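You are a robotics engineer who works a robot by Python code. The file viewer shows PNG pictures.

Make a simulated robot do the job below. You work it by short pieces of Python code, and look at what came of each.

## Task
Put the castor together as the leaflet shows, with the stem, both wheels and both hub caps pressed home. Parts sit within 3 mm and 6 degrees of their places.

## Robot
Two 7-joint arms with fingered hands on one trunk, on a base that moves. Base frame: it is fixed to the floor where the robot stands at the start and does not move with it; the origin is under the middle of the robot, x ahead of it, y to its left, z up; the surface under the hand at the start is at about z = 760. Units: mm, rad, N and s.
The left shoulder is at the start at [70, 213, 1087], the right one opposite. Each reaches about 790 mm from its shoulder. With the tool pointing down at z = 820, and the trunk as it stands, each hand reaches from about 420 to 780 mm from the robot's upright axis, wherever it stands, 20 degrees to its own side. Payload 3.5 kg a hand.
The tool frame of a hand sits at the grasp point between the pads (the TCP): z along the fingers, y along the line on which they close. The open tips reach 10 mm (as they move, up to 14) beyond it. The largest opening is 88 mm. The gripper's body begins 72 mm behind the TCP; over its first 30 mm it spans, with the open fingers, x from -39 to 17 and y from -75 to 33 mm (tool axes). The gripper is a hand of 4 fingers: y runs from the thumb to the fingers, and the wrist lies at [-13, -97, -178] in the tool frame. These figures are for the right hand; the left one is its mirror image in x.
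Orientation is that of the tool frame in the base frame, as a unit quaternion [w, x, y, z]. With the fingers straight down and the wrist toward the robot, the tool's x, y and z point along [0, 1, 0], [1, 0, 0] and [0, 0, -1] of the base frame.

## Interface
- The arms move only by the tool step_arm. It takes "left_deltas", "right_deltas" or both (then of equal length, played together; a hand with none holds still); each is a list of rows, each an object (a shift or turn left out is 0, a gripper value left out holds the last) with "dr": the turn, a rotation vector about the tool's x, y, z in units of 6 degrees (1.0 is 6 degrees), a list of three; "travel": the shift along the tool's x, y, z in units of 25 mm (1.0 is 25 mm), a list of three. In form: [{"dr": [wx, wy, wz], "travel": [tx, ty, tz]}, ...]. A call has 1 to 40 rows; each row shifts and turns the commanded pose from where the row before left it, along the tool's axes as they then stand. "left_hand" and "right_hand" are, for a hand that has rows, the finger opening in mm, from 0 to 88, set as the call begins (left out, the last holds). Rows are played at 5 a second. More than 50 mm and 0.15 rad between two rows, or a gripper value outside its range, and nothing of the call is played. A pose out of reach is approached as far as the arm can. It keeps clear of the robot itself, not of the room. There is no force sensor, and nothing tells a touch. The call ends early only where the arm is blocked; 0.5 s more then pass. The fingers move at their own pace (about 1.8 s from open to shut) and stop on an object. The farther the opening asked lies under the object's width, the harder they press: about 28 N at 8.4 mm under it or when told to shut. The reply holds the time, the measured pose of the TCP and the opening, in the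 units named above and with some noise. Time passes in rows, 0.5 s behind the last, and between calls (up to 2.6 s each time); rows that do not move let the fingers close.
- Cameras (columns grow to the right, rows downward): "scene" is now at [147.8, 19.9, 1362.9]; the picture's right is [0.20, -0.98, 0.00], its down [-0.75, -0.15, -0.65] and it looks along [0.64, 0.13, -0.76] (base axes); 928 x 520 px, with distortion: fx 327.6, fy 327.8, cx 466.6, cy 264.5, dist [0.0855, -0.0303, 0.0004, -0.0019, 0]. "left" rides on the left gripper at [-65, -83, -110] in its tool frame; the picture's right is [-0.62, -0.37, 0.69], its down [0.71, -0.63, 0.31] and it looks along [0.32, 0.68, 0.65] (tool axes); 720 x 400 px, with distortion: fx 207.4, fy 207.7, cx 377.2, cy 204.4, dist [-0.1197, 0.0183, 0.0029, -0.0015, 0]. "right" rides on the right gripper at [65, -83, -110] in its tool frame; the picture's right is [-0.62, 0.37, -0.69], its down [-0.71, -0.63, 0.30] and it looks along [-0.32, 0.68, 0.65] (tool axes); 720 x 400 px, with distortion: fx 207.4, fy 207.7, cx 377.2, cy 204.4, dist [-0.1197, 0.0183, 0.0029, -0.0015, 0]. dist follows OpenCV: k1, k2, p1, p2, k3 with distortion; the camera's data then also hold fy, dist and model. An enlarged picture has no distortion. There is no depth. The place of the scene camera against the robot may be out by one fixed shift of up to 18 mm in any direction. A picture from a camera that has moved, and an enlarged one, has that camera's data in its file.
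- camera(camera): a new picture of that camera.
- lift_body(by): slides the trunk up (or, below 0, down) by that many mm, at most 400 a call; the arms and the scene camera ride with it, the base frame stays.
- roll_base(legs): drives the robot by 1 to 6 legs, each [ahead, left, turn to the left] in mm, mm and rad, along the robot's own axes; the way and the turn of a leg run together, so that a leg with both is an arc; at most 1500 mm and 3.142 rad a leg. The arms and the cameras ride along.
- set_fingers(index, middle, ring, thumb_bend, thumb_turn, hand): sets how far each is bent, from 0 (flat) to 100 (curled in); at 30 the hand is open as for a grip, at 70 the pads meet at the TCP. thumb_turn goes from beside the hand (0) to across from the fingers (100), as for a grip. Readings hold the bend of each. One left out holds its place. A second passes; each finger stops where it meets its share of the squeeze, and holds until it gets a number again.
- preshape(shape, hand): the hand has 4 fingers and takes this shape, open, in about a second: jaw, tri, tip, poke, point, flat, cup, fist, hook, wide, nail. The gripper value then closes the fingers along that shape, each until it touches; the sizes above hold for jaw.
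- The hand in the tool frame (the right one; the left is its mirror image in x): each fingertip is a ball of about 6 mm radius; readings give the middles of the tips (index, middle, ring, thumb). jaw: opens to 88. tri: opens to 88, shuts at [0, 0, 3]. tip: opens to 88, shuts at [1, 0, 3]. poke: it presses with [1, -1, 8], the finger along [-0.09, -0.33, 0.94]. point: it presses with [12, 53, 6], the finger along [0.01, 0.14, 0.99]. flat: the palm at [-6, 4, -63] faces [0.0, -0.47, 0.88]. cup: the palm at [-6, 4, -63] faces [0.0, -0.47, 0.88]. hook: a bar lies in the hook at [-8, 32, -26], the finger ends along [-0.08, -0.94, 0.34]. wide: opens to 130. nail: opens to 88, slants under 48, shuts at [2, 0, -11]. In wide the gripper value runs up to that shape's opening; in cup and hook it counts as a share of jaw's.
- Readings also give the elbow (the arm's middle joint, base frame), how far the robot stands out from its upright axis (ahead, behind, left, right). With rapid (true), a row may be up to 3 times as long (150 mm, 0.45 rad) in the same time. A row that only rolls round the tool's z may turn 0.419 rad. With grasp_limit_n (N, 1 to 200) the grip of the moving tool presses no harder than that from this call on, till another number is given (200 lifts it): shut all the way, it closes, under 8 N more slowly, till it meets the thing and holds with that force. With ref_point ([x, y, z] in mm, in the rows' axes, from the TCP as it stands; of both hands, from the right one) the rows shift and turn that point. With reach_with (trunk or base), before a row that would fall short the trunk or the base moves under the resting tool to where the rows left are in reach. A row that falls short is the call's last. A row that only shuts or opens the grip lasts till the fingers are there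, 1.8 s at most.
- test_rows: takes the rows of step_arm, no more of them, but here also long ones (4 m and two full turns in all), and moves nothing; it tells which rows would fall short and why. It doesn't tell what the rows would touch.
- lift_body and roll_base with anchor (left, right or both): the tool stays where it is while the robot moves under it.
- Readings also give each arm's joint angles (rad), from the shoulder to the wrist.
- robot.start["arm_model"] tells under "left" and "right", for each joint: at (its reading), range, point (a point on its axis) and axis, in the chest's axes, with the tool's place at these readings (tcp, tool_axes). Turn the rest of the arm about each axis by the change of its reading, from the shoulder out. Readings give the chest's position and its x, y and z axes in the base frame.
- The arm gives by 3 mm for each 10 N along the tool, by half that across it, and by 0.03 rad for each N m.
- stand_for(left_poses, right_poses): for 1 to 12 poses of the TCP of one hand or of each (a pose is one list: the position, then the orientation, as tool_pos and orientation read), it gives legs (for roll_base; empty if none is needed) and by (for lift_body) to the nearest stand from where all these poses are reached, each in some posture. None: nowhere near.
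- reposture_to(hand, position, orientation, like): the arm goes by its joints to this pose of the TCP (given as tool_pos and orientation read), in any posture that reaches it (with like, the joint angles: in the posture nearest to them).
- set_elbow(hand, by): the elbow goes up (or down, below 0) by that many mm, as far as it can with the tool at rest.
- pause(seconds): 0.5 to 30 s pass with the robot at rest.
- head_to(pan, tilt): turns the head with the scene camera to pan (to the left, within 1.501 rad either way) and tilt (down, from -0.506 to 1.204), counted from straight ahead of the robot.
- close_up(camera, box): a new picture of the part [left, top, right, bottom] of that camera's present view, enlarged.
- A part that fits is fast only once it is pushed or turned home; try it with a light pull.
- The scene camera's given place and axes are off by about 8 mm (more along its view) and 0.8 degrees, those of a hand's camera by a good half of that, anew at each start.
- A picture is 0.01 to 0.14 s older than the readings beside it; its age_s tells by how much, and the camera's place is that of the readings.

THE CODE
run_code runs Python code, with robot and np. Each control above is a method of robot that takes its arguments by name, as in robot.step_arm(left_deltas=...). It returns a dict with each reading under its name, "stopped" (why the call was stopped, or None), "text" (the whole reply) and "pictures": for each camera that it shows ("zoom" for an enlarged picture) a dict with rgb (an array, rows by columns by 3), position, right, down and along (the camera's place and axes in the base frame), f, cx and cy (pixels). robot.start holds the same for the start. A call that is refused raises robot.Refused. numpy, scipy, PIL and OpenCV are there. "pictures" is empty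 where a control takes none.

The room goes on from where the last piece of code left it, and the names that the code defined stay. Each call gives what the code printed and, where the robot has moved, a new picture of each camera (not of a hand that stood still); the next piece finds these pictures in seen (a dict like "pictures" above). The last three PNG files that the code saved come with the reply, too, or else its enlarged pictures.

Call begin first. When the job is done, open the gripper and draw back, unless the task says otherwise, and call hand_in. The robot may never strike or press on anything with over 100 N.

Request:
begin()

```text
The code runs in /workdir/runs/start0.
clock: 0.0
left_tool_pos: [488.1, 304.1, 1113.0]
left_orientation: [0.0, 0.707, 0.707, 0.0]
left_gripper_width: 87.5
left_shape: jaw
left_bend: [30.0, 30.0, 30.0, 30.0, 97.0]
left_fingertips: [[-4.6, 49.2, 1.8], [8.6, 50.3, 2.6], [22.7, 49.9, -0.2], [0.8, -50.2, 0.9]]
left_joint angles: [2.964, -0.138, -0.592, 1.864, -0.59, -0.503, -0.031]
left_elbow: [146.3, 189.1, 1373.3]
right_tool_pos: [560.3, -48.5, 1100.3]
right_orientation: [0.0, 0.707, 0.707, 0.0]
right_gripper_width: 87.6
right_shape: jaw
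right_bend: [30.0, 30.0, 30.0, 30.0, 97.0]
right_fingertips: [[5.1, 49.7, 2.0], [-9.0, 50.4, 3.0], [-22.6, 49.9, -0.2], [-0.1, -49.9, 1.7]]
right_joint angles: [2.651, 0.04, 0.749, 1.487, 0.796, -0.494, -0.11]
right_elbow: [227.5, -203.7, 1336.0]
trunk travel left (down, up): [-650.0, 190.0]
robot x, y, heading: [-0.2, 0.8, -0.001]
stands out: [624.0, 265.0, 357.0, 279.0]
chest position: [3.4, 0.5, 1085.8]
chest axes: [[1.0, 0.0, -0.0027], [0.0, 1.0, -0.0006], [0.0027, 0.0006, 1.0]]
head pan, tilt: [0.201, 0.862]
at 0 s; pictures: scene, right, left
```

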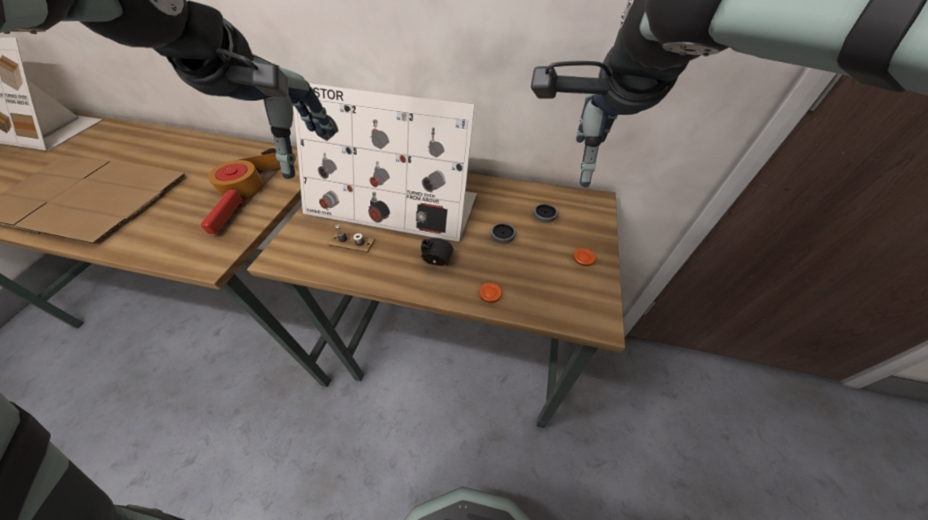

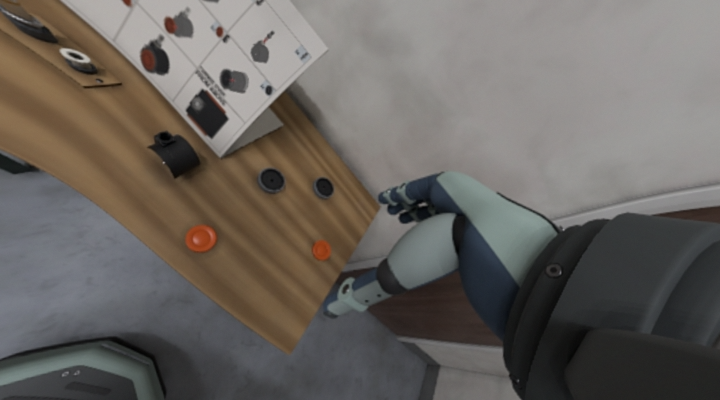

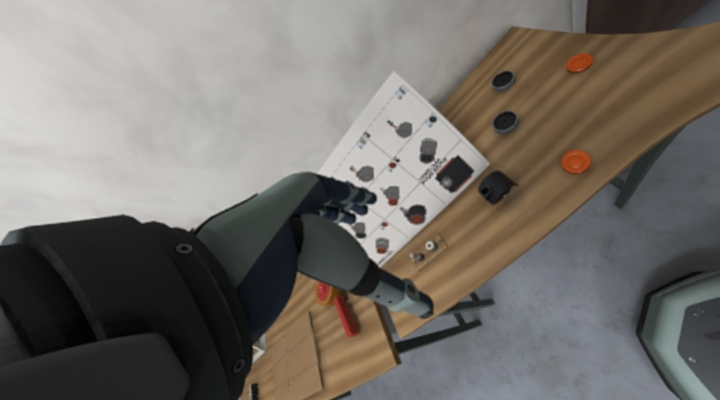

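```python
from PIL import Image
import cv2
def save(p,name):
    Image.fromarray(np.asarray(p['rgb']).astype('uint8')).save(name)
r=robot.close_up(camera='scene',box=[290,80,490,250]); save(r['pictures']['zoom'],'a.png')
print(r['text']); print({k:v for k,v in r['pictures']['zoom'].items() if k!='rgb'}, r['pictures']['zoom']['rgb'].shape)
r=robot.close_up(camera='scene',box=[320,190,620,320]); save(r['pictures']['zoom'],'b.png')
print(robot.start.keys())
print(robot.start['arm_model'])
```

```text
3.12 times; it has an f, cx and cy of its own
{'position': array([ 147.8,   19.9, 1362.9]), 'right': array([ 0.1986, -0.9801,  0.    ]), 'down': array([-0.7462, -0.1513, -0.6483]), 'along': array([ 0.6354,  0.1287, -0.7614]), 'f': 1022.6, 'cx': 696.5, 'cy': 562.7, 'age_s': 0.081} (518, 928, 3)
dict_keys(['stopped', 'text', 'clock', 'left_tool_pos', 'left_orientation', 'left_gripper_width', 'left_shape', 'left_bend', 'left_fingertips', 'left_joint angles', 'left_elbow', 'right_tool_pos', 'right_orientation', 'right_gripper_width', 'right_shape', 'right_bend', 'right_fingertips', 'right_joint angles', 'right_elbow', 'trunk travel left (down, up)', 'robot x, y, heading', 'stands out', 'chest position', 'chest axes', 'head pan, tilt', 'pictures', 'arm_model'])
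{'left': {'at': [2.96392, -0.13823, -0.59132, 1.86419, -0.58957, -0.50283, -0.03176], 'range': [[-1.15192, 2.96706], [-0.40143, 2.56563], [-2.56563, 2.56563], [0.03491, 2.51327], [-1.46608, 1.46608], [-2.00713, 2.00713], [-3.00197, 3.00197]], 'point': [[67.0, 144.8, 0.4], [67.0, 212.3, 0.5], [82.3, 200.0, 86.8], [141.9, 187.4, 286.3], [318.8, 314.2, 235.7], [384.9, 315.3, 206.3], [418.2, 315.3, 162.6]], 'axis': [[0.0, -1.0, -0.0006], [-0.9848, -0.0001, 0.174], [-0.1723, 0.1383, -0.9753], [-0.5291, 0.8222, 0.2101], [0.4053, 0.0273, 0.9138], [0.0252, -0.9995, 0.0187], [-0.6054, -0.0004, 0.7959]], 'slides': [False, False, False, False, False, False, False], 'tcp': [482.6, 302.8, 28.9], 'tool_axes': [[0.0001, 1.0, 0.0006], [1.0, -0.0001, 0.0045], [0.0045, 0.0006, -1.0]]}, 'right': {'at': [2.65203, 0.03927, 0.74822, 1.4865, 0.7957, -0.49323, -0.10943], 'range': [[-1.15192, 2.96706], [-0.40143, 2.56563], [-2.56563, 2.56563], [0.03491, 2.51327], [-1.46608, 1.46608], [-2.00713, 2.00713], [-3.00197, 3.00197]], 'point': [[67.0, -146.0, 0.3], [67.0, -213.5, 0.2], [108.4, -217.1, 78.4], [224.1, -205.6, 251.6], [390.5, -59.0, 223.8], [456.1, -62.7, 193.7], [489.4, -62.7, 150.0]], 'axis': [[0.0, -1.0, -0.0006], [0.8838, 0.0003, -0.4679], [0.4675, -0.0398, 0.8831], [-0.5878, 0.7322, 0.3442], [-0.4103, 0.0969, -0.9068], [-0.0868, -0.994, -0.0669], [0.6054, 0.0007, -0.7959]], 'slides': [False, False, False, False, False, False, False], 'tcp': [553.8, -49.9, 16.4], 'tool_axes': [[-0.0002, 1.0, 0.0008], [1.0, 0.0002, 0.0045], [0.0045, 0.0008, -1.0]]}}
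at 0 s; pictures: a.png, b.png
```

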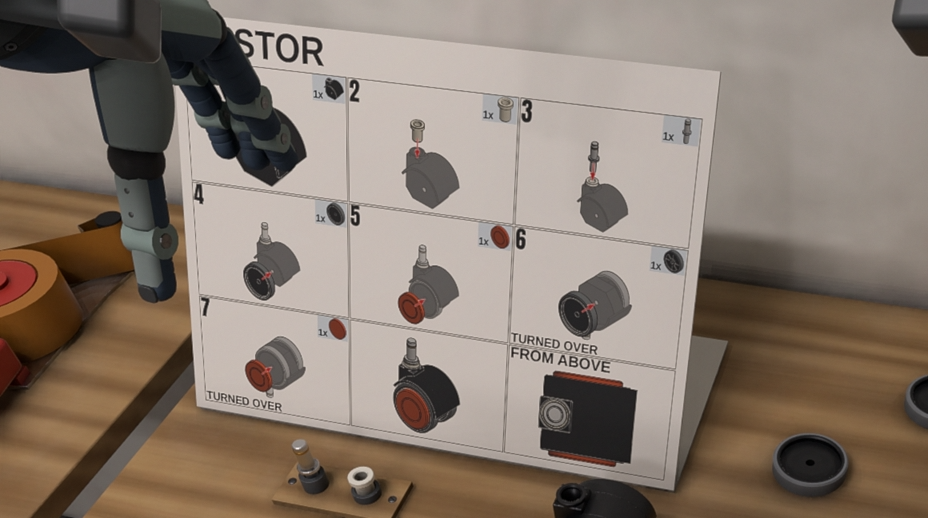

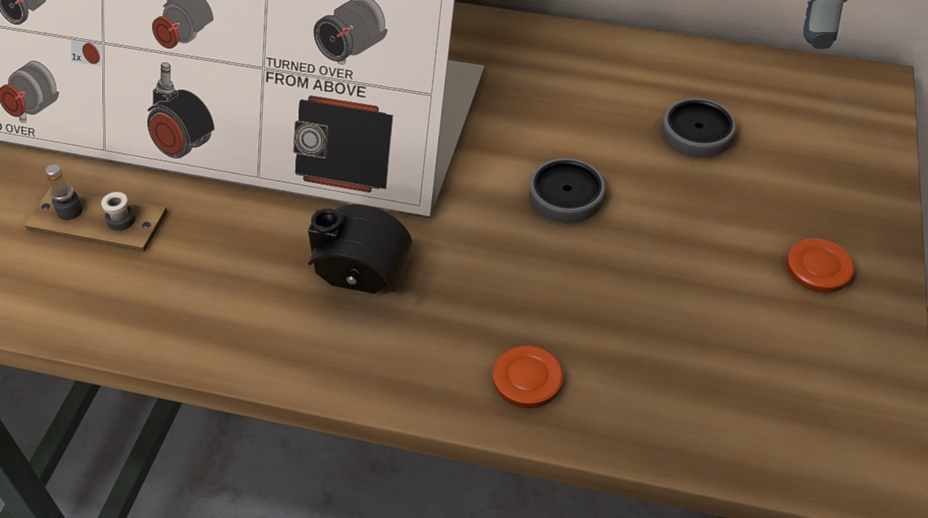

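```python
def zoom(cam,box,name=None):
    r=robot.close_up(camera=cam,box=[int(b) for b in box]); p=r['pictures']['zoom']
    if name: save(p,name)
    return p
z1=zoom('scene',[340,95,480,165],'a.png')
z2=zoom('scene',[298,140,420,225],'b.png')
z3=zoom('scene',[350,160,480,245],'c.png')
```

```text
at 0 s; pictures: a.png, b.png, c.png
```

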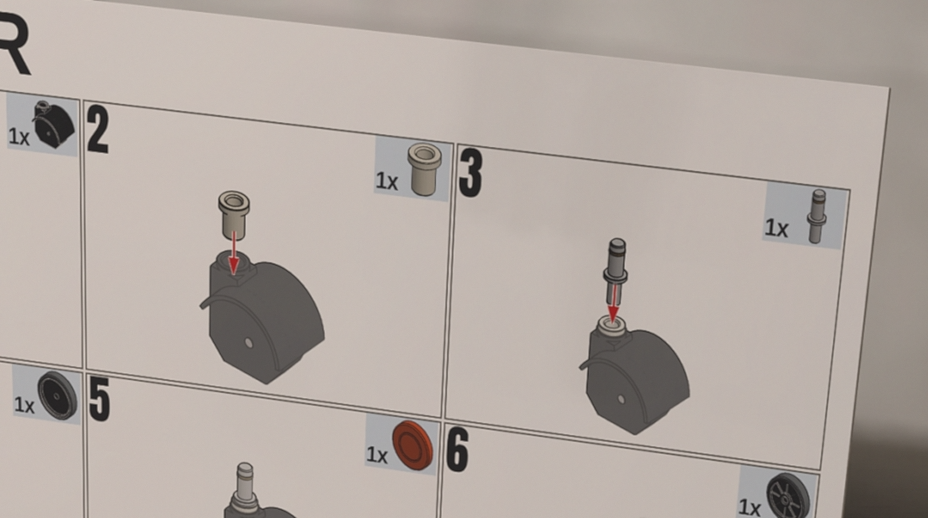

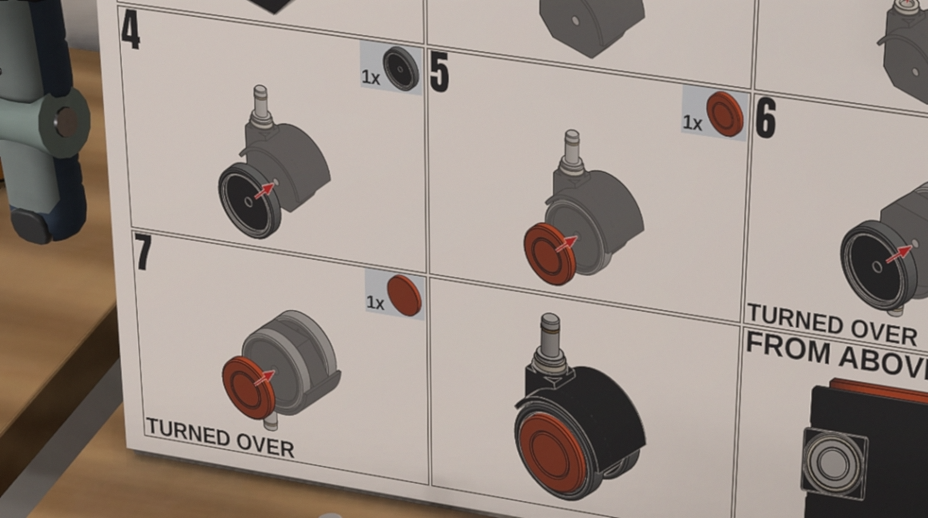

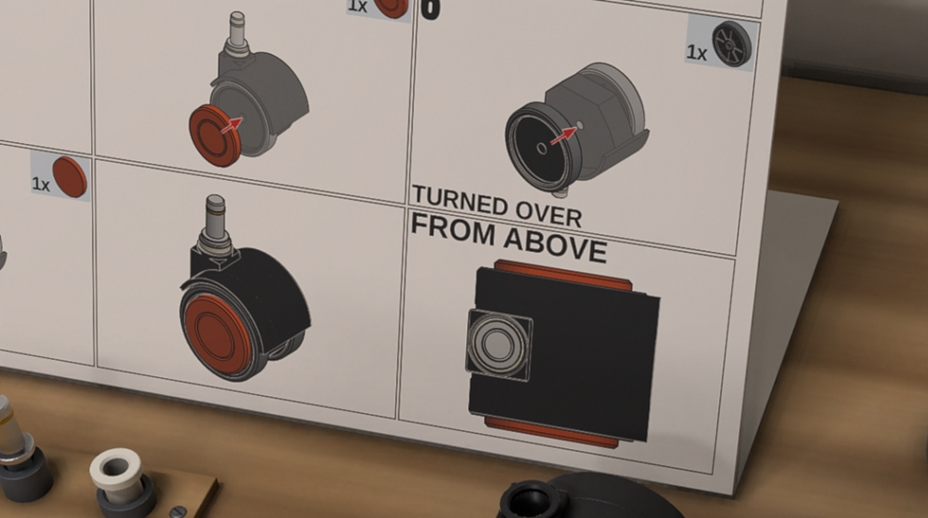

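```python
from scipy.spatial.transform import Rotation as Rot
np.set_printoptions(precision=2,suppress=True,linewidth=160)
def ray(p,u,v):
    if 'dist' in p and p.get('dist') is not None and np.any(np.array(p['dist'])!=0):
        K=np.array([[p['f'],0,p['cx']],[0,p.get('fy',p['f']),p['cy']],[0,0,1.]])
        x,y=cv2.undistortPointsIter(np.array([[[u,v]]],float),K,np.array(p['dist'],float),None,None,(3,100,1e-9))[0,0]
    else:
        x=(u-p['cx'])/p['f']; y=(v-p['cy'])/p['f']
    d=np.array(p['along'])+x*np.array(p['right'])+y*np.array(p['down'])
    return np.array(p['position'],float), d/np.linalg.norm(d)
def onz(p,u,v,z):
    o,d=ray(p,u,v); return o+d*(z-o[2])/d[2]
def proj(p,X):
    X=np.atleast_2d(np.array(X,float))-np.array(p['position'])
    c=np.stack([X@np.array(p['right']),X@np.array(p['down']),X@np.array(p['along'])],1)
    if 'dist' in p and p.get('dist') is not None:
        K=np.array([[p['f'],0,p['cx']],[0,p.get('fy',p['f']),p['cy']],[0,0,1.]])
        uv=cv2.projectPoints(c,np.zeros(3),np.zeros(3),K,np.array(p['dist'],float))[0][:,0]
    else:
        uv=np.stack([p['f']*c[:,0]/c[:,2]+p['cx'],p['f']*c[:,1]/c[:,2]+p['cy']],1)
    return uv if len(uv)>1 else uv[0]
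def tri(obs):
    A=np.zeros((3,3));b=np.zeros(3);rs=[]
    for p,u,v in obs:
        o,d=ray(p,u,v);M=np.eye(3)-np.outer(d,d);A+=M;b+=M@o;rs.append((M,o))
    X=np.linalg.solve(A,b)
    return X,[float(np.linalg.norm(M@(X-o))) for M,o in rs]
P=robot.start['pictures']
print({k:v for k,v in P['scene'].items() if k!='rgb'})
print({k:v for k,v in P['right'].items() if k!='rgb'})
for n,uv in dict(body=(436,255),stem=(341,238),bush=(359,241),w1=(502,234),w2=(545,213),c1=(490,293),c2=(584,257),tFR=(624,349),tFL=(249,271),tBR=(616,192),lfL=(303,213),lfR=(461,240)).items():
    print(n,onz(P['scene'],*uv,760))
z1=zoom('scene',[400,225,475,275],'a.png')
z2=zoom('scene',[320,215,390,260],'b.png')
z3=zoom('scene',[480,195,570,250],'c.png')
```

```text
{'position': array([ 147.8,   19.9, 1362.9]), 'right': array([ 0.2 , -0.98,  0.  ]), 'down': array([-0.75, -0.15, -0.65]), 'along': array([ 0.64,  0.13, -0.76]), 'f': 327.6, 'cx': 466.6, 'cy': 264.5, 'fy': 327.8, 'dist': array([ 0.09, -0.03,  0.  , -0.  ,  0.  ]), 'model': 'radial', 'age_s': 0.081}
{'position': array([ 477.2,   17.1, 1209.7]), 'right': array([ 0.37, -0.62,  0.69]), 'down': array([-0.63, -0.72, -0.3 ]), 'along': array([ 0.68, -0.32, -0.65]), 'f': 207.4, 'cx': 377.2, 'cy': 204.4, 'fy': 207.7, 'dist': array([-0.12,  0.02,  0.  , -0.  ,  0.  ]), 'model': 'radial', 'age_s': 0.107}
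body [666.14 202.16 760.  ]
stem [674.45 454.27 760.  ]
bush [673.58 405.8  760.  ]
w1 [772.23  51.67 760.  ]
w2 [877.82 -54.11 760.  ]
c1 [578.94  53.51 760.  ]
c2 [ 731.54 -154.67  760.  ]
tFR [ 500.11 -222.22  760.  ]
tFL [532.41 608.6  760.  ]
tBR [1009.54 -250.38  760.  ]
lfL [743.01 594.29 760.  ]
lfR [729.38 152.44 760.  ]
at 0 s; pictures: a.png, b.png, c.png
```

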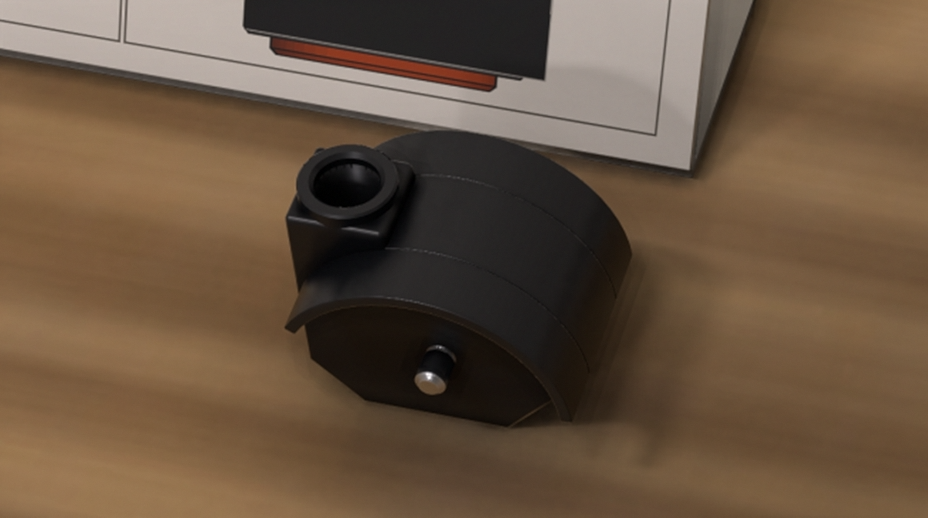

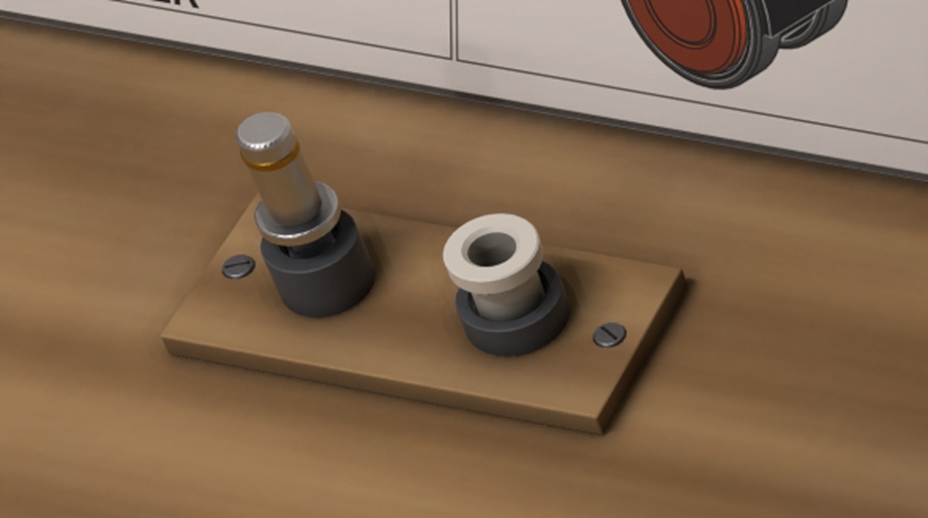

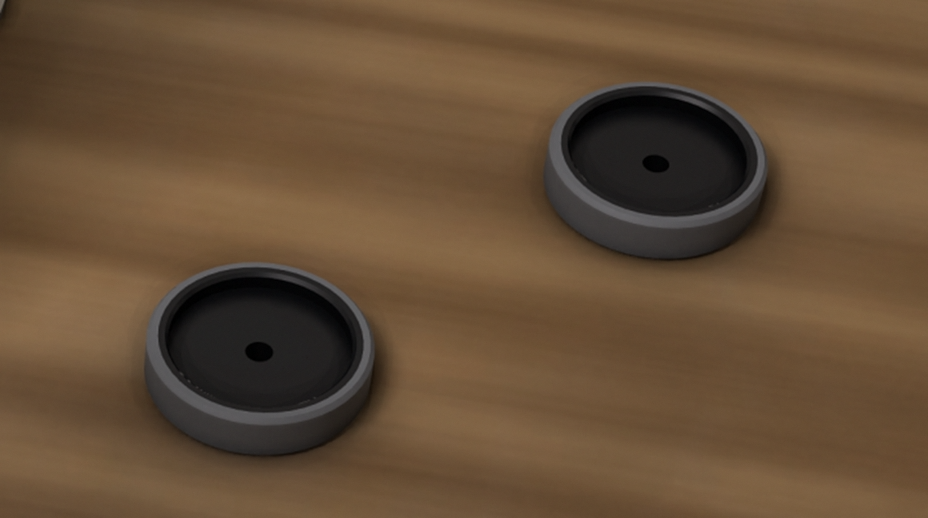

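```python
S=dict(robot.start)
def upd(r):
    global S
    for k,v in r.items():
        if k not in('pictures',): S[k]=v
    if r.get('stopped'): print('STOPPED:',r['stopped'])
    return r
def q2R(q): return Rot.from_quat([q[1],q[2],q[3],q[0]]).as_matrix()
def R2q(R):
    q=Rot.from_matrix(R).as_quat(); return [float(q[3]),float(q[0]),float(q[1]),float(q[2])]
def meas(h): return np.array(S[h+'_tool_pos'],float), q2R(S[h+'_orientation'])
print(repr(S['left_orientation']),repr(S['left_tool_pos']),repr(S['right_orientation']))
np.set_printoptions(precision=3,suppress=True,linewidth=160)
zr=zoom('right',[130,110,230,200],'a.png')
zl=zoom('left',[455,150,545,220],'b.png')
zl2=zoom('left',[390,220,470,280],'c.png')
print(zr['f'],zl['f'],z1['f'],z2['f'],z3['f'])
```

```text
[0.0, 0.707, 0.707, 0.0] [488.1, 304.1, 1113.0] [0.0, 0.707, 0.707, 0.0]
737.7 1069.9 3406.2 3798.6 3096.6
at 0 s; pictures: a.png, b.png, c.png
```

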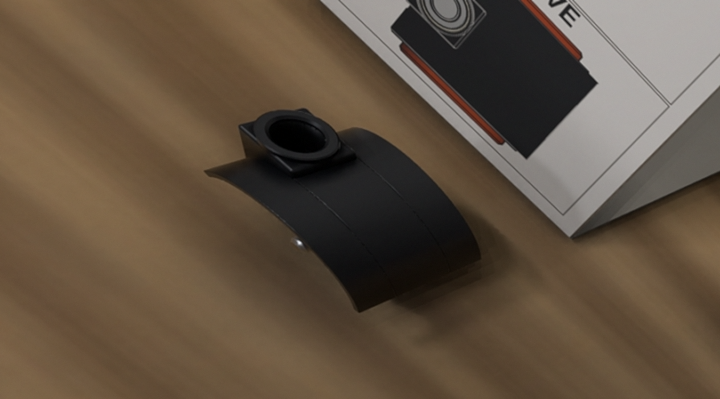

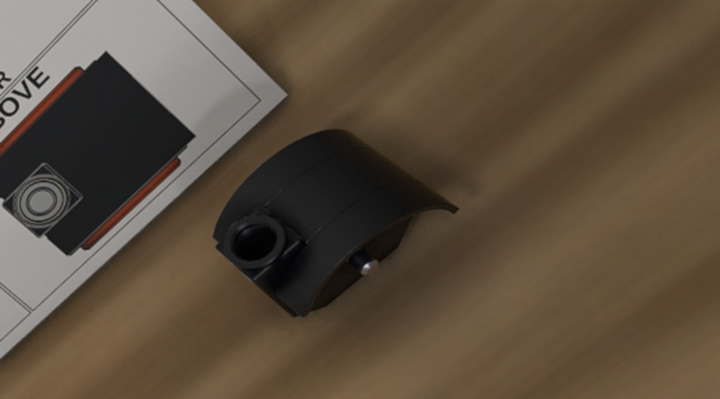

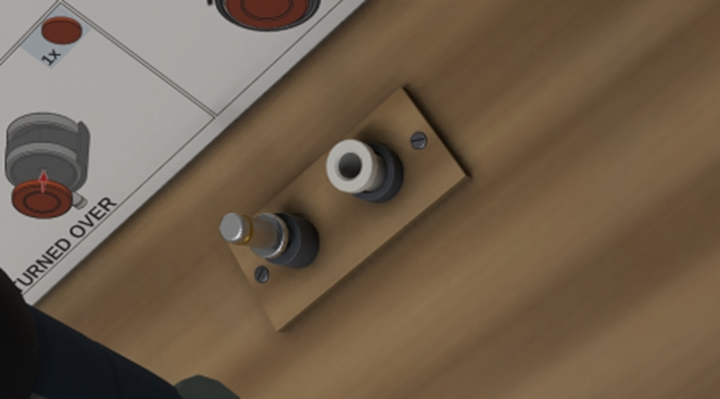

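```python
pts={
'socket':[(z1,347,181),(zr,296,135),(zl,254,241)],
'axletip':[(z1,430,384),(zl,369,268),(zr,297,243)],
'hoodL_near':[(z1,285,327),(zr,205,171),(zl,301,317)],
'hoodR_near':[(z1,570,420),(zr,360,311),(zl,458,209)],
'leafcorner':[(z1,691,170),(zr,570,237),(zl,287,95)],
'stemtop':[(z2,264,131),(zl2,232,228)],
'bushtop':[(z2,492,249),(zl2,350,166)],
'plateFR':[(z2,600,418),(zl2,468,176)],
'plateFL':[(z2,163,337),(zl2,277,331)],
'plateBR':[(z2,683,269),(zl2,403,87)],
}
for k,o in pts.items(): print(k,*tri(o))
P=robot.start['pictures']
print('leaf top right',tri([(P['scene'],474,104),(P['right'],328,49),(P['left'],393,72)]))
print('table FR',tri([(P['scene'],624,347),(P['right'],290,353)]))
print('table BR',tri([(P['scene'],616,192),(P['right'],380,203),(P['left'],512,27)]))
for k,o in dict(w1=[(502,232),(271,180),(505,121)],w2=[(545,212),(323,187),(503,79)],c1=[(490,292),(201,238),(576,161)],c2=[(584,256),(321,250),(579,62)]).items():
    print(k,tri([(P[c],*uv) for c,uv in zip(['scene','right','left'],o)]))
```

```text
socket [611.248 207.663 843.764] [11.142517204717008, 6.578595537841548, 9.87755686880597]
axletip [592.926 188.497 805.963] [10.291837261835159, 9.813145075720502, 5.240281824274119]
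hoodL_near [588.794 216.545 821.704] [10.268738851420183, 6.566961863675277, 9.584127578757371]
hoodR_near [587.261 156.399 807.867] [10.516654414007434, 5.147450442972118, 10.010459520205227]
leafcorner [676.928 151.472 791.43 ] [13.067679227554812, 5.885221053654349, 11.246956289657005]
stemtop [597.555 394.412 880.521] [5.260167982624298, 5.260167982624207]
bushtop [603.908 361.838 848.738] [6.598922119276215, 6.5989221192761605]
plateFR [588.31  340.397 821.891] [7.076456745714007, 7.076456745713995]
plateFL [582.897 421.328 836.006] [4.149224324326457, 4.149224324326415]
plateBR [625.155 337.79  825.667] [7.945526675592776, 7.945526675592751]
leaf top right (array([ 839.552,  151.069, 1029.927]), [20.564197265286072, 10.97064829266372, 9.752676713995054])
table FR (array([ 488.569, -204.891,  780.827]), [8.871367288251237, 8.871367288251145])
table BR (array([ 950.049, -219.043,  778.744]), [24.350485644985852, 14.858389406832291, 12.68138371223372])
w1 (array([719.051,  56.446, 801.033]), [13.798966522944326, 6.266101092285991, 9.96650060214978])
w2 (array([809.561, -37.474, 801.045]), [17.44512362670016, 8.726118278327407, 9.35912551456458])
c1 (array([551.015,  57.665, 789.147]), [9.664022948418403, 2.591580849489408, 8.595259896373411])
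c2 (array([ 687.175, -132.595,  791.071]), [16.281680281893575, 7.795535301738253, 8.795211040066633])
at 0 s; pictures: none, as the robot has not moved
```

```python
r=upd(robot.roll_base(legs=[[100,110,0]]))
print(r['text'])
```

```text
clock: 1.8
left_tool_pos: [589.8, 419.4, 1111.3]
left_orientation: [0.0, 0.707, 0.707, -0.003]
left_gripper_width: 87.5
left_shape: jaw
left_bend: [30.0, 30.0, 30.0, 30.0, 97.0]
left_fingertips: [[-4.6, 49.2, 1.8], [8.6, 50.3, 2.6], [22.7, 49.9, -0.2], [0.8, -50.2, 0.9]]
left_joint angles: [2.962, -0.136, -0.592, 1.862, -0.59, -0.504, -0.031]
left_elbow: [246.3, 300.2, 1370.9]
right_tool_pos: [660.8, 66.6, 1099.4]
right_orientation: [0.0, 0.706, 0.708, -0.002]
right_gripper_width: 87.6
right_shape: jaw
right_bend: [30.0, 30.0, 30.0, 30.0, 97.0]
right_fingertips: [[5.1, 49.7, 2.0], [-9.0, 50.4, 3.0], [-22.6, 49.9, -0.2], [-0.1, -49.9, 1.7]]
right_joint angles: [2.651, 0.037, 0.747, 1.484, 0.796, -0.496, -0.11]
right_elbow: [327.5, -89.5, 1337.5]
trunk travel left (down, up): [-650.0, 190.0]
robot x, y, heading: [99.6, 117.2, 0.001]
stands out: [625.0, 265.0, 359.0, 278.0]
chest position: [104.9, 115.2, 1086.1]
chest axes: [[1.0, 0.0015, -0.004], [-0.0015, 1.0, -0.0019], [0.004, 0.0019, 1.0]]
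head pan, tilt: [0.201, 0.862]
at 2 s; pictures: scene, right, left
```

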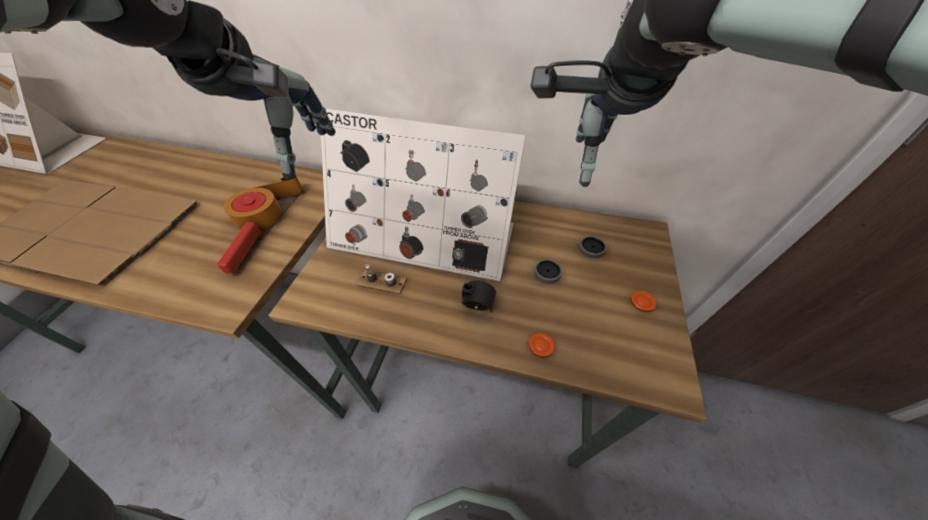

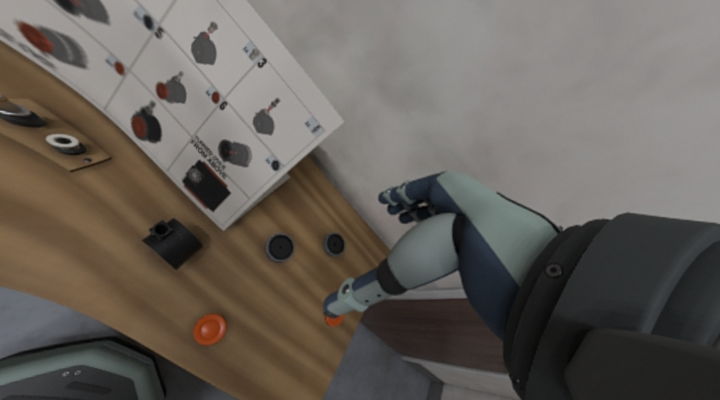

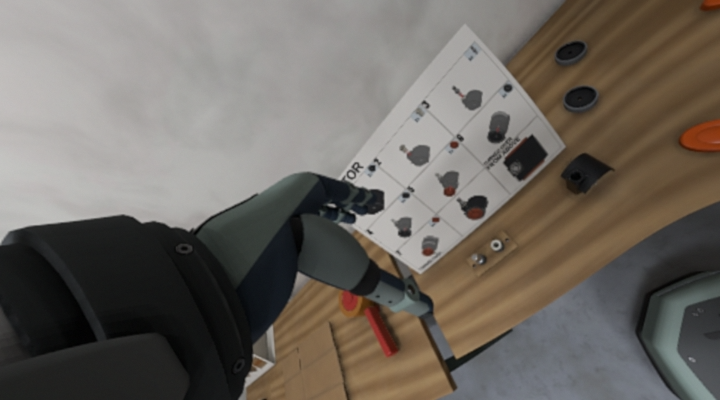

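```python
z=zoom('scene',[315,105,470,205],'a.png')
CMD={}
def sync(h): CMD[h]=meas(h)
sync('left');sync('right')
RD=np.array([[0,1,0],[1,0,0],[0,0,-1.]]).T
def Rz(d): return Rot.from_euler('z',d,degrees=True).as_matrix()
def Rx(d): return Rot.from_euler('x',d,degrees=True).as_matrix()
def Ry(d): return Rot.from_euler('y',d,degrees=True).as_matrix()
def mkrows(p0,R0,p1,R1,step=20,rstep=6,n=None):
    rv=Rot.from_matrix(R0.T@R1).as_rotvec()
    if n is None: n=max(1,int(np.ceil(np.linalg.norm(p1-p0)/step-1e-6)),int(np.ceil(np.degrees(np.linalg.norm(rv))/rstep-1e-6)))
    rows=[];R=R0.copy()
    for i in range(n):
        rows.append({'travel':[float(x) for x in R.T@(p1-p0)/n/25],'dr':[float(x) for x in np.degrees(rv)/n/6]})
        R=R@Rot.from_rotvec(rv/n).as_matrix()
    return rows
def rep(h):
    p,R=meas(h);pc,Rc=CMD[h]
    print(h,'pos',p,'err',p-pc,'roterr(base,deg)',np.degrees(Rot.from_matrix(R@Rc.T).as_rotvec()).round(2),'w',S[h+'_gripper_width'])
def path_rows(h,way,step=20,rstep=6):
    p0,R0=CMD[h];rows=[]
    for p1,R1 in way:
        p1=p0 if p1 is None else np.array(p1,float); R1=R0 if R1 is None else R1
        rows+=mkrows(p0,R0,p1,R1,step,rstep);p0,R0=p1,R1
    return rows,(p0,R0)
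def test(h,way):
    rows,_=path_rows(h,way,45,8)
    if len(rows)>40: rows,_=path_rows(h,way,200,45)
    r=robot.test_rows(**{h+'_deltas':rows}); return r['text']
def move(h,p=None,R=None,step=20,rstep=6,grip=None,way=None,hold=0,quiet=False,**kw):
    rows,end=path_rows(h,way or [(p,R)],step,rstep)
    rows+=[{'travel':[0,0,0]}]*hold
    while rows:
        a={h+'_deltas':rows[:40]}
        if grip is not None: a[h+'_hand']=grip
        r=upd(robot.step_arm(**a,**kw)); rows=rows[40:]
        if r.get('stopped'):
            print(r['text'][:600]); sync(h); return r
    CMD[h]=end
    if not quiet: rep(h)
    return r
def rel(h,d,**kw): return move(h,CMD[h][0]+np.array(d,float),None,**kw)
print(test('left',[([520,400,1020],RD)]))
print(test('right',[([560,-20,1020],RD)]))
r=move('left',[520,400,1020],RD)
r=move('right',[560,-20,1020],RD)
print(r['text'])
```

```text
every row is in reach
left fingertips at the last pose, as now bent (base frame): [[567.0, 394.0, 1020.0], [568.0, 408.0, 1019.0], [568.0, 422.0, 1022.0], [468.0, 398.0, 1020.0]]
every row is in reach
right fingertips at the last pose, as now bent (base frame): [[607.0, -17.0, 1019.0], [608.0, -31.0, 1018.0], [608.0, -45.0, 1021.0], [508.0, -21.0, 1020.0]]
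left pos [ 518.5  398.7 1021.4] err [-1.5 -1.3  1.4] roterr(base,deg) [-0.16  0.16  0.  ] w 87.5
right pos [ 558.8  -23.8 1019.7] err [-1.2 -3.8 -0.3] roterr(base,deg) [0.   0.   0.16] w 87.6
clock: 6.5
left_tool_pos: [517.6, 397.0, 1021.1]
left_orientation: [-0.001, 0.707, 0.707, -0.001]
left_gripper_width: 87.5
left_shape: jaw
left_bend: [30.0, 30.0, 30.0, 30.0, 97.0]
left_fingertips: [[-4.6, 49.2, 1.8], [8.6, 50.3, 2.6], [22.7, 49.9, -0.2], [0.8, -50.2, 0.9]]
left_joint angles: [2.969, -0.274, -0.667, 2.316, -0.651, -0.173, -0.209]
left_elbow: [243.6, 265.0, 1367.4]
right_tool_pos: [558.8, -23.8, 1019.7]
right_orientation: [0.0, 0.706, 0.708, 0.0]
right_gripper_width: 87.6
right_shape: jaw
right_bend: [30.0, 30.0, 30.0, 30.0, 97.0]
right_fingertips: [[5.1, 49.7, 2.0], [-9.0, 50.4, 3.0], [-22.6, 49.9, -0.2], [-0.1, -49.9, 1.7]]
right_joint angles: [2.815, 0.389, 0.7, 2.189, 0.78, -0.14, 0.037]
right_elbow: [282.2, -193.4, 1343.1]
right joints allow a turn about the tool's z of: [1.571, -3.84]
trunk travel left (down, up): [-650.0, 190.0]
robot x, y, heading: [99.6, 117.2, 0.001]
stands out: [522.0, 265.0, 339.0, 379.0]
chest position: [101.9, 113.0, 1086.2]
chest axes: [[1.0, 0.0013, -0.0022], [-0.0013, 1.0, 0.0001], [0.0022, -0.0001, 1.0]]
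head pan, tilt: [0.201, 0.862]
at 7 s; pictures: scene, right, left, a.png
```

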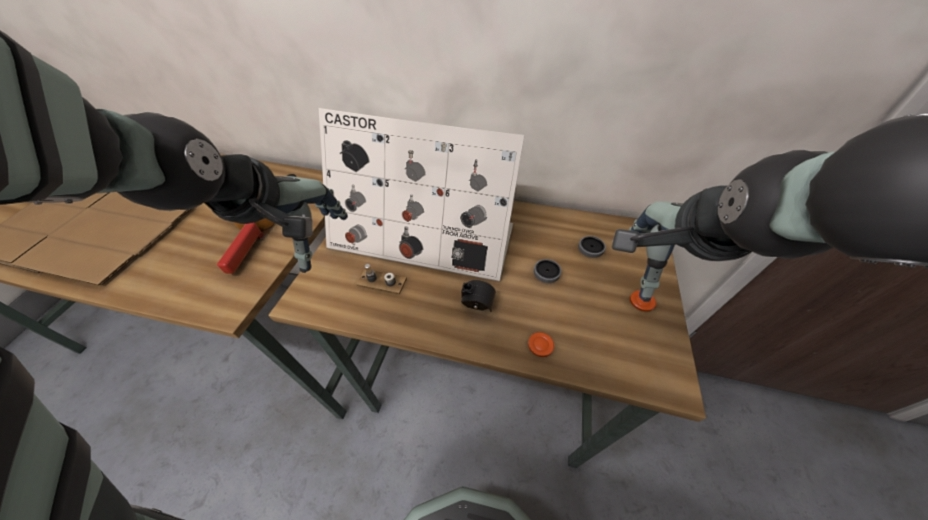

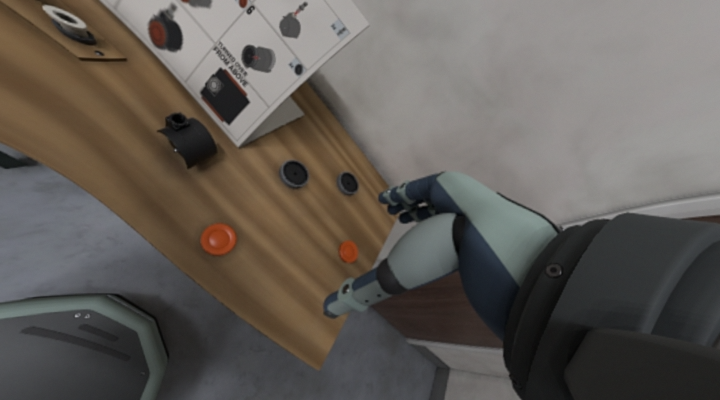

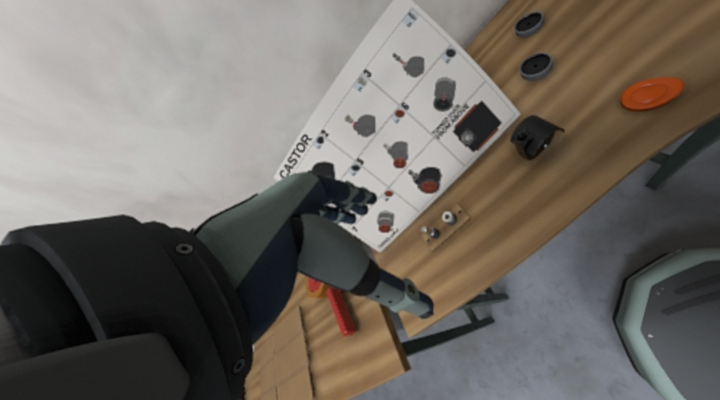

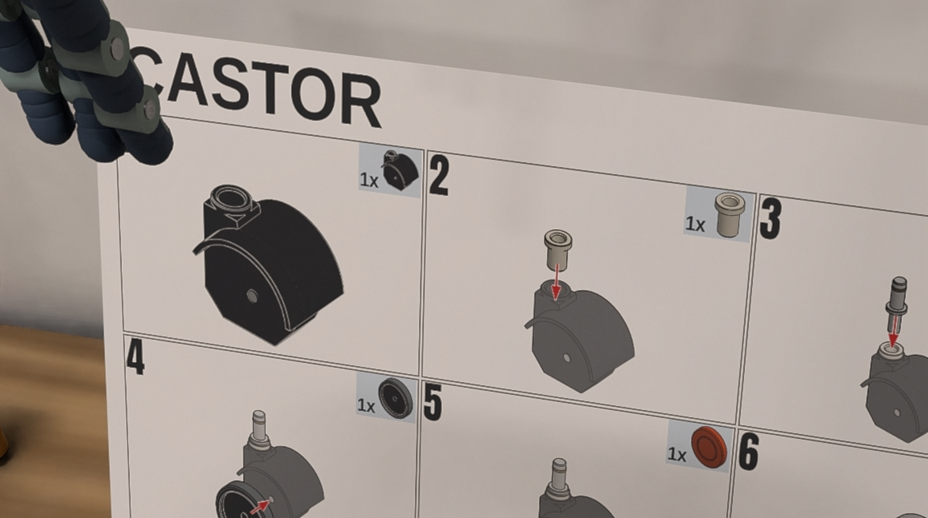

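```python
for i in range(4):
    r=upd(robot.pause(seconds=0.5)); c=robot.camera(camera='right')['pictures']['right']; c2=robot.camera(camera='scene')['pictures']['scene']
    print(r['right_tool_pos'],r['right_orientation'],r['left_tool_pos'],r['chest position'],c['position'],c['along']*1000,c2['position'])
print(robot.camera(camera='right').keys())
RP=[([560,60,960],Rz(30)@RD),([560,150,930],Rz(60)@RD),([540,200,900],Ry(-25)@Rz(45)@RD),([580,120,900],Rx(20)@Rz(80)@RD),([560,100,960],Ry(-40)@Rz(10)@RD),([560,60,900],Rx(-15)@Rz(35)@RD)]
for p,R in RP: print(test('right',[(p,R)]).split('\n')[0])
```

```text
[558.8, -23.7, 1019.7] [0.0, 0.706, 0.708, 0.0] [517.7, 397.0, 1021.1] [101.9, 113.0, 1086.2] [ 476.    41.4 1129.9] [ 682.4 -325.  -654.8] [ 246.9  132.3 1362.5]
[558.8, -23.7, 1019.7] [0.0, 0.706, 0.708, 0.0] [517.7, 397.0, 1021.1] [101.9, 113.1, 1086.2] [ 476.    41.4 1129.9] [ 682.4 -325.  -654.8] [ 246.9  132.3 1362.5]
[558.8, -23.7, 1019.7] [0.0, 0.706, 0.708, 0.0] [517.7, 397.0, 1021.1] [101.9, 113.1, 1086.2] [ 476.    41.4 1129.9] [ 682.4 -325.1 -654.8] [ 246.9  132.3 1362.5]
[558.8, -23.7, 1019.7] [0.0, 0.706, 0.708, 0.0] [517.7, 397.0, 1021.1] [101.9, 113.1, 1086.2] [ 476.    41.4 1129.9] [ 682.4 -325.1 -654.8] [ 246.9  132.3 1362.5]
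dict_keys(['stopped', 'text', 'taken', 'pictures'])
every row is in reach
every row is in reach
every row is in reach
every row is in reach
right hand would fall short: row 6 (row 6: the arm would meet the robot's body; short by 22.0 mm and 0.122 rad; another posture of the arm reaches the last pose; with reach_with the robot looks for a place from which the rows are in reach)
every row is in reach
at 9 s; pictures: scene
```

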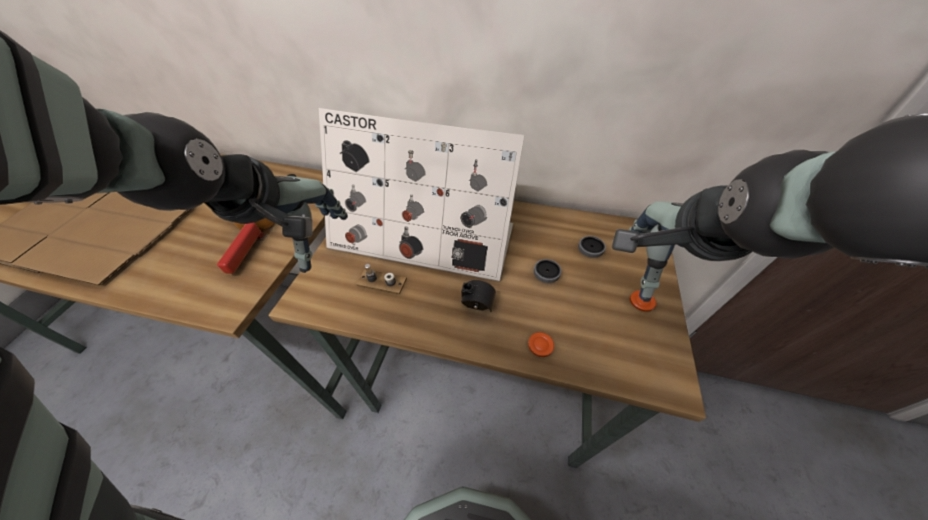

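```python
def cam(c): return robot.camera(camera=c)['pictures'][c]
def zoomat(c,X,half_mm,full=None,name=None,minpx=None):
    full=full or cam(c); H,W=full['rgb'].shape[:2]
    X=np.array(X,float); d=(X-full['position']); zc=d@full['along']
    if zc<20: return None
    if abs(d@full['right']/zc)>2.0 or abs(d@full['down']/zc)>1.3: return None
    u,v=proj(full,X)
    if not(0<u<W and 0<v<H): return None
    hh=max(half_mm*full['f']/zc,minpx or H/12.); hw=hh*W/H
    hh=min(hh,H/2);hw=min(hw,W/2)
    u=np.clip(u,hw,W-hw);v=np.clip(v,hh,H-hh)
    p=zoom(c,[round(u-hw),round(v-hh),round(u+hw),round(v+hh)],name); p['cam']=c
    return p
TG={'lA':([735,240,840],90),'lB':([740,440,840],90),'lC':([800,240,950],90),'lD':([805,440,950],90),
    'body':([625,195,800],60),'plate':([620,400,790],70),'w1':([740,55,780],50),'w2':([840,-45,780],50),'c1':([560,55,775],50),'c2':([710,-140,775],50)}
VIEWS=[]
def collect(c):
    robot.pause(seconds=1.0)
    full=cam(c); full['cam']=c; v={'cam':c,'full':full,'z':{}}
    for k,(X,h) in TG.items():
        try: p=zoomat(c,X,h,full)
        except robot.Refused as e: print(k,e); p=None
        if p: v['z'][k]=p
    VIEWS.append(v); print(len(VIEWS)-1,c,list(v['z']))
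    return v
def sheet(ps,name,cols=3,w=480):
    ims=[cv2.resize(np.asarray(p['rgb'] if isinstance(p,dict) else p).astype('uint8'),(w,int(w*400/720)),interpolation=cv2.INTER_AREA) for p in ps]
    while len(ims)%cols: ims.append(np.zeros_like(ims[0]))
    Image.fromarray(np.vstack([np.hstack(ims[i:i+cols]) for i in range(0,len(ims),cols)])).save(name)
collect('scene');collect('right');collect('left')
for i in [0,1,2,3,5]:
    p,R=RP[i]
    t=test('right',[(p,R)])
    if not t.startswith('every'): print(i,t); continue
    move('right',p,R); collect('right')
sheet([v['full'] for v in VIEWS],'a.png')
sheet(list(VIEWS[4]['z'].values()),'b.png')
```

```text
0 scene ['lA', 'lB', 'lC', 'lD', 'body', 'plate', 'w1', 'w2', 'c1', 'c2']
1 right ['lA', 'lC', 'body', 'w1', 'w2', 'c1', 'c2']
2 left ['lA', 'lB', 'lC', 'lD', 'body', 'plate', 'w1', 'w2', 'c1']
right pos [560.9  57.1 959.7] err [ 0.9 -2.9 -0.3] roterr(base,deg) [-0.04  0.16 -0.41] w 87.6
3 right ['lA', 'lB', 'lC', 'lD', 'body', 'plate', 'w1', 'w2', 'c1', 'c2']
right pos [559.  149.3 933.3] err [-1.  -0.7  3.3] roterr(base,deg) [ 0.22 -0.06  0.09] w 87.6
4 right ['lA', 'lB', 'lC', 'lD', 'body', 'plate', 'w1', 'w2', 'c1']
right pos [538.6 197.  902.1] err [-1.4 -3.   2.1] roterr(base,deg) [0.15 0.04 0.1 ] w 87.6
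5 right ['lA', 'lB', 'lC', 'lD', 'body', 'plate', 'w1', 'w2']
right pos [579.3 117.  901.7] err [-0.7 -3.   1.7] roterr(base,deg) [0.01 0.06 0.22] w 87.6
6 right ['lA', 'lB', 'lC', 'lD', 'body', 'plate', 'w1', 'c1']
right pos [558.3  58.4 901.1] err [-1.7 -1.6  1.1] roterr(base,deg) [-0.17 -0.05 -0.3 ] w 87.6
7 right ['lA', 'lC', 'body', 'w1', 'w2', 'c1', 'c2']
at 26 s; pictures: scene, right, a.png, b.png
```

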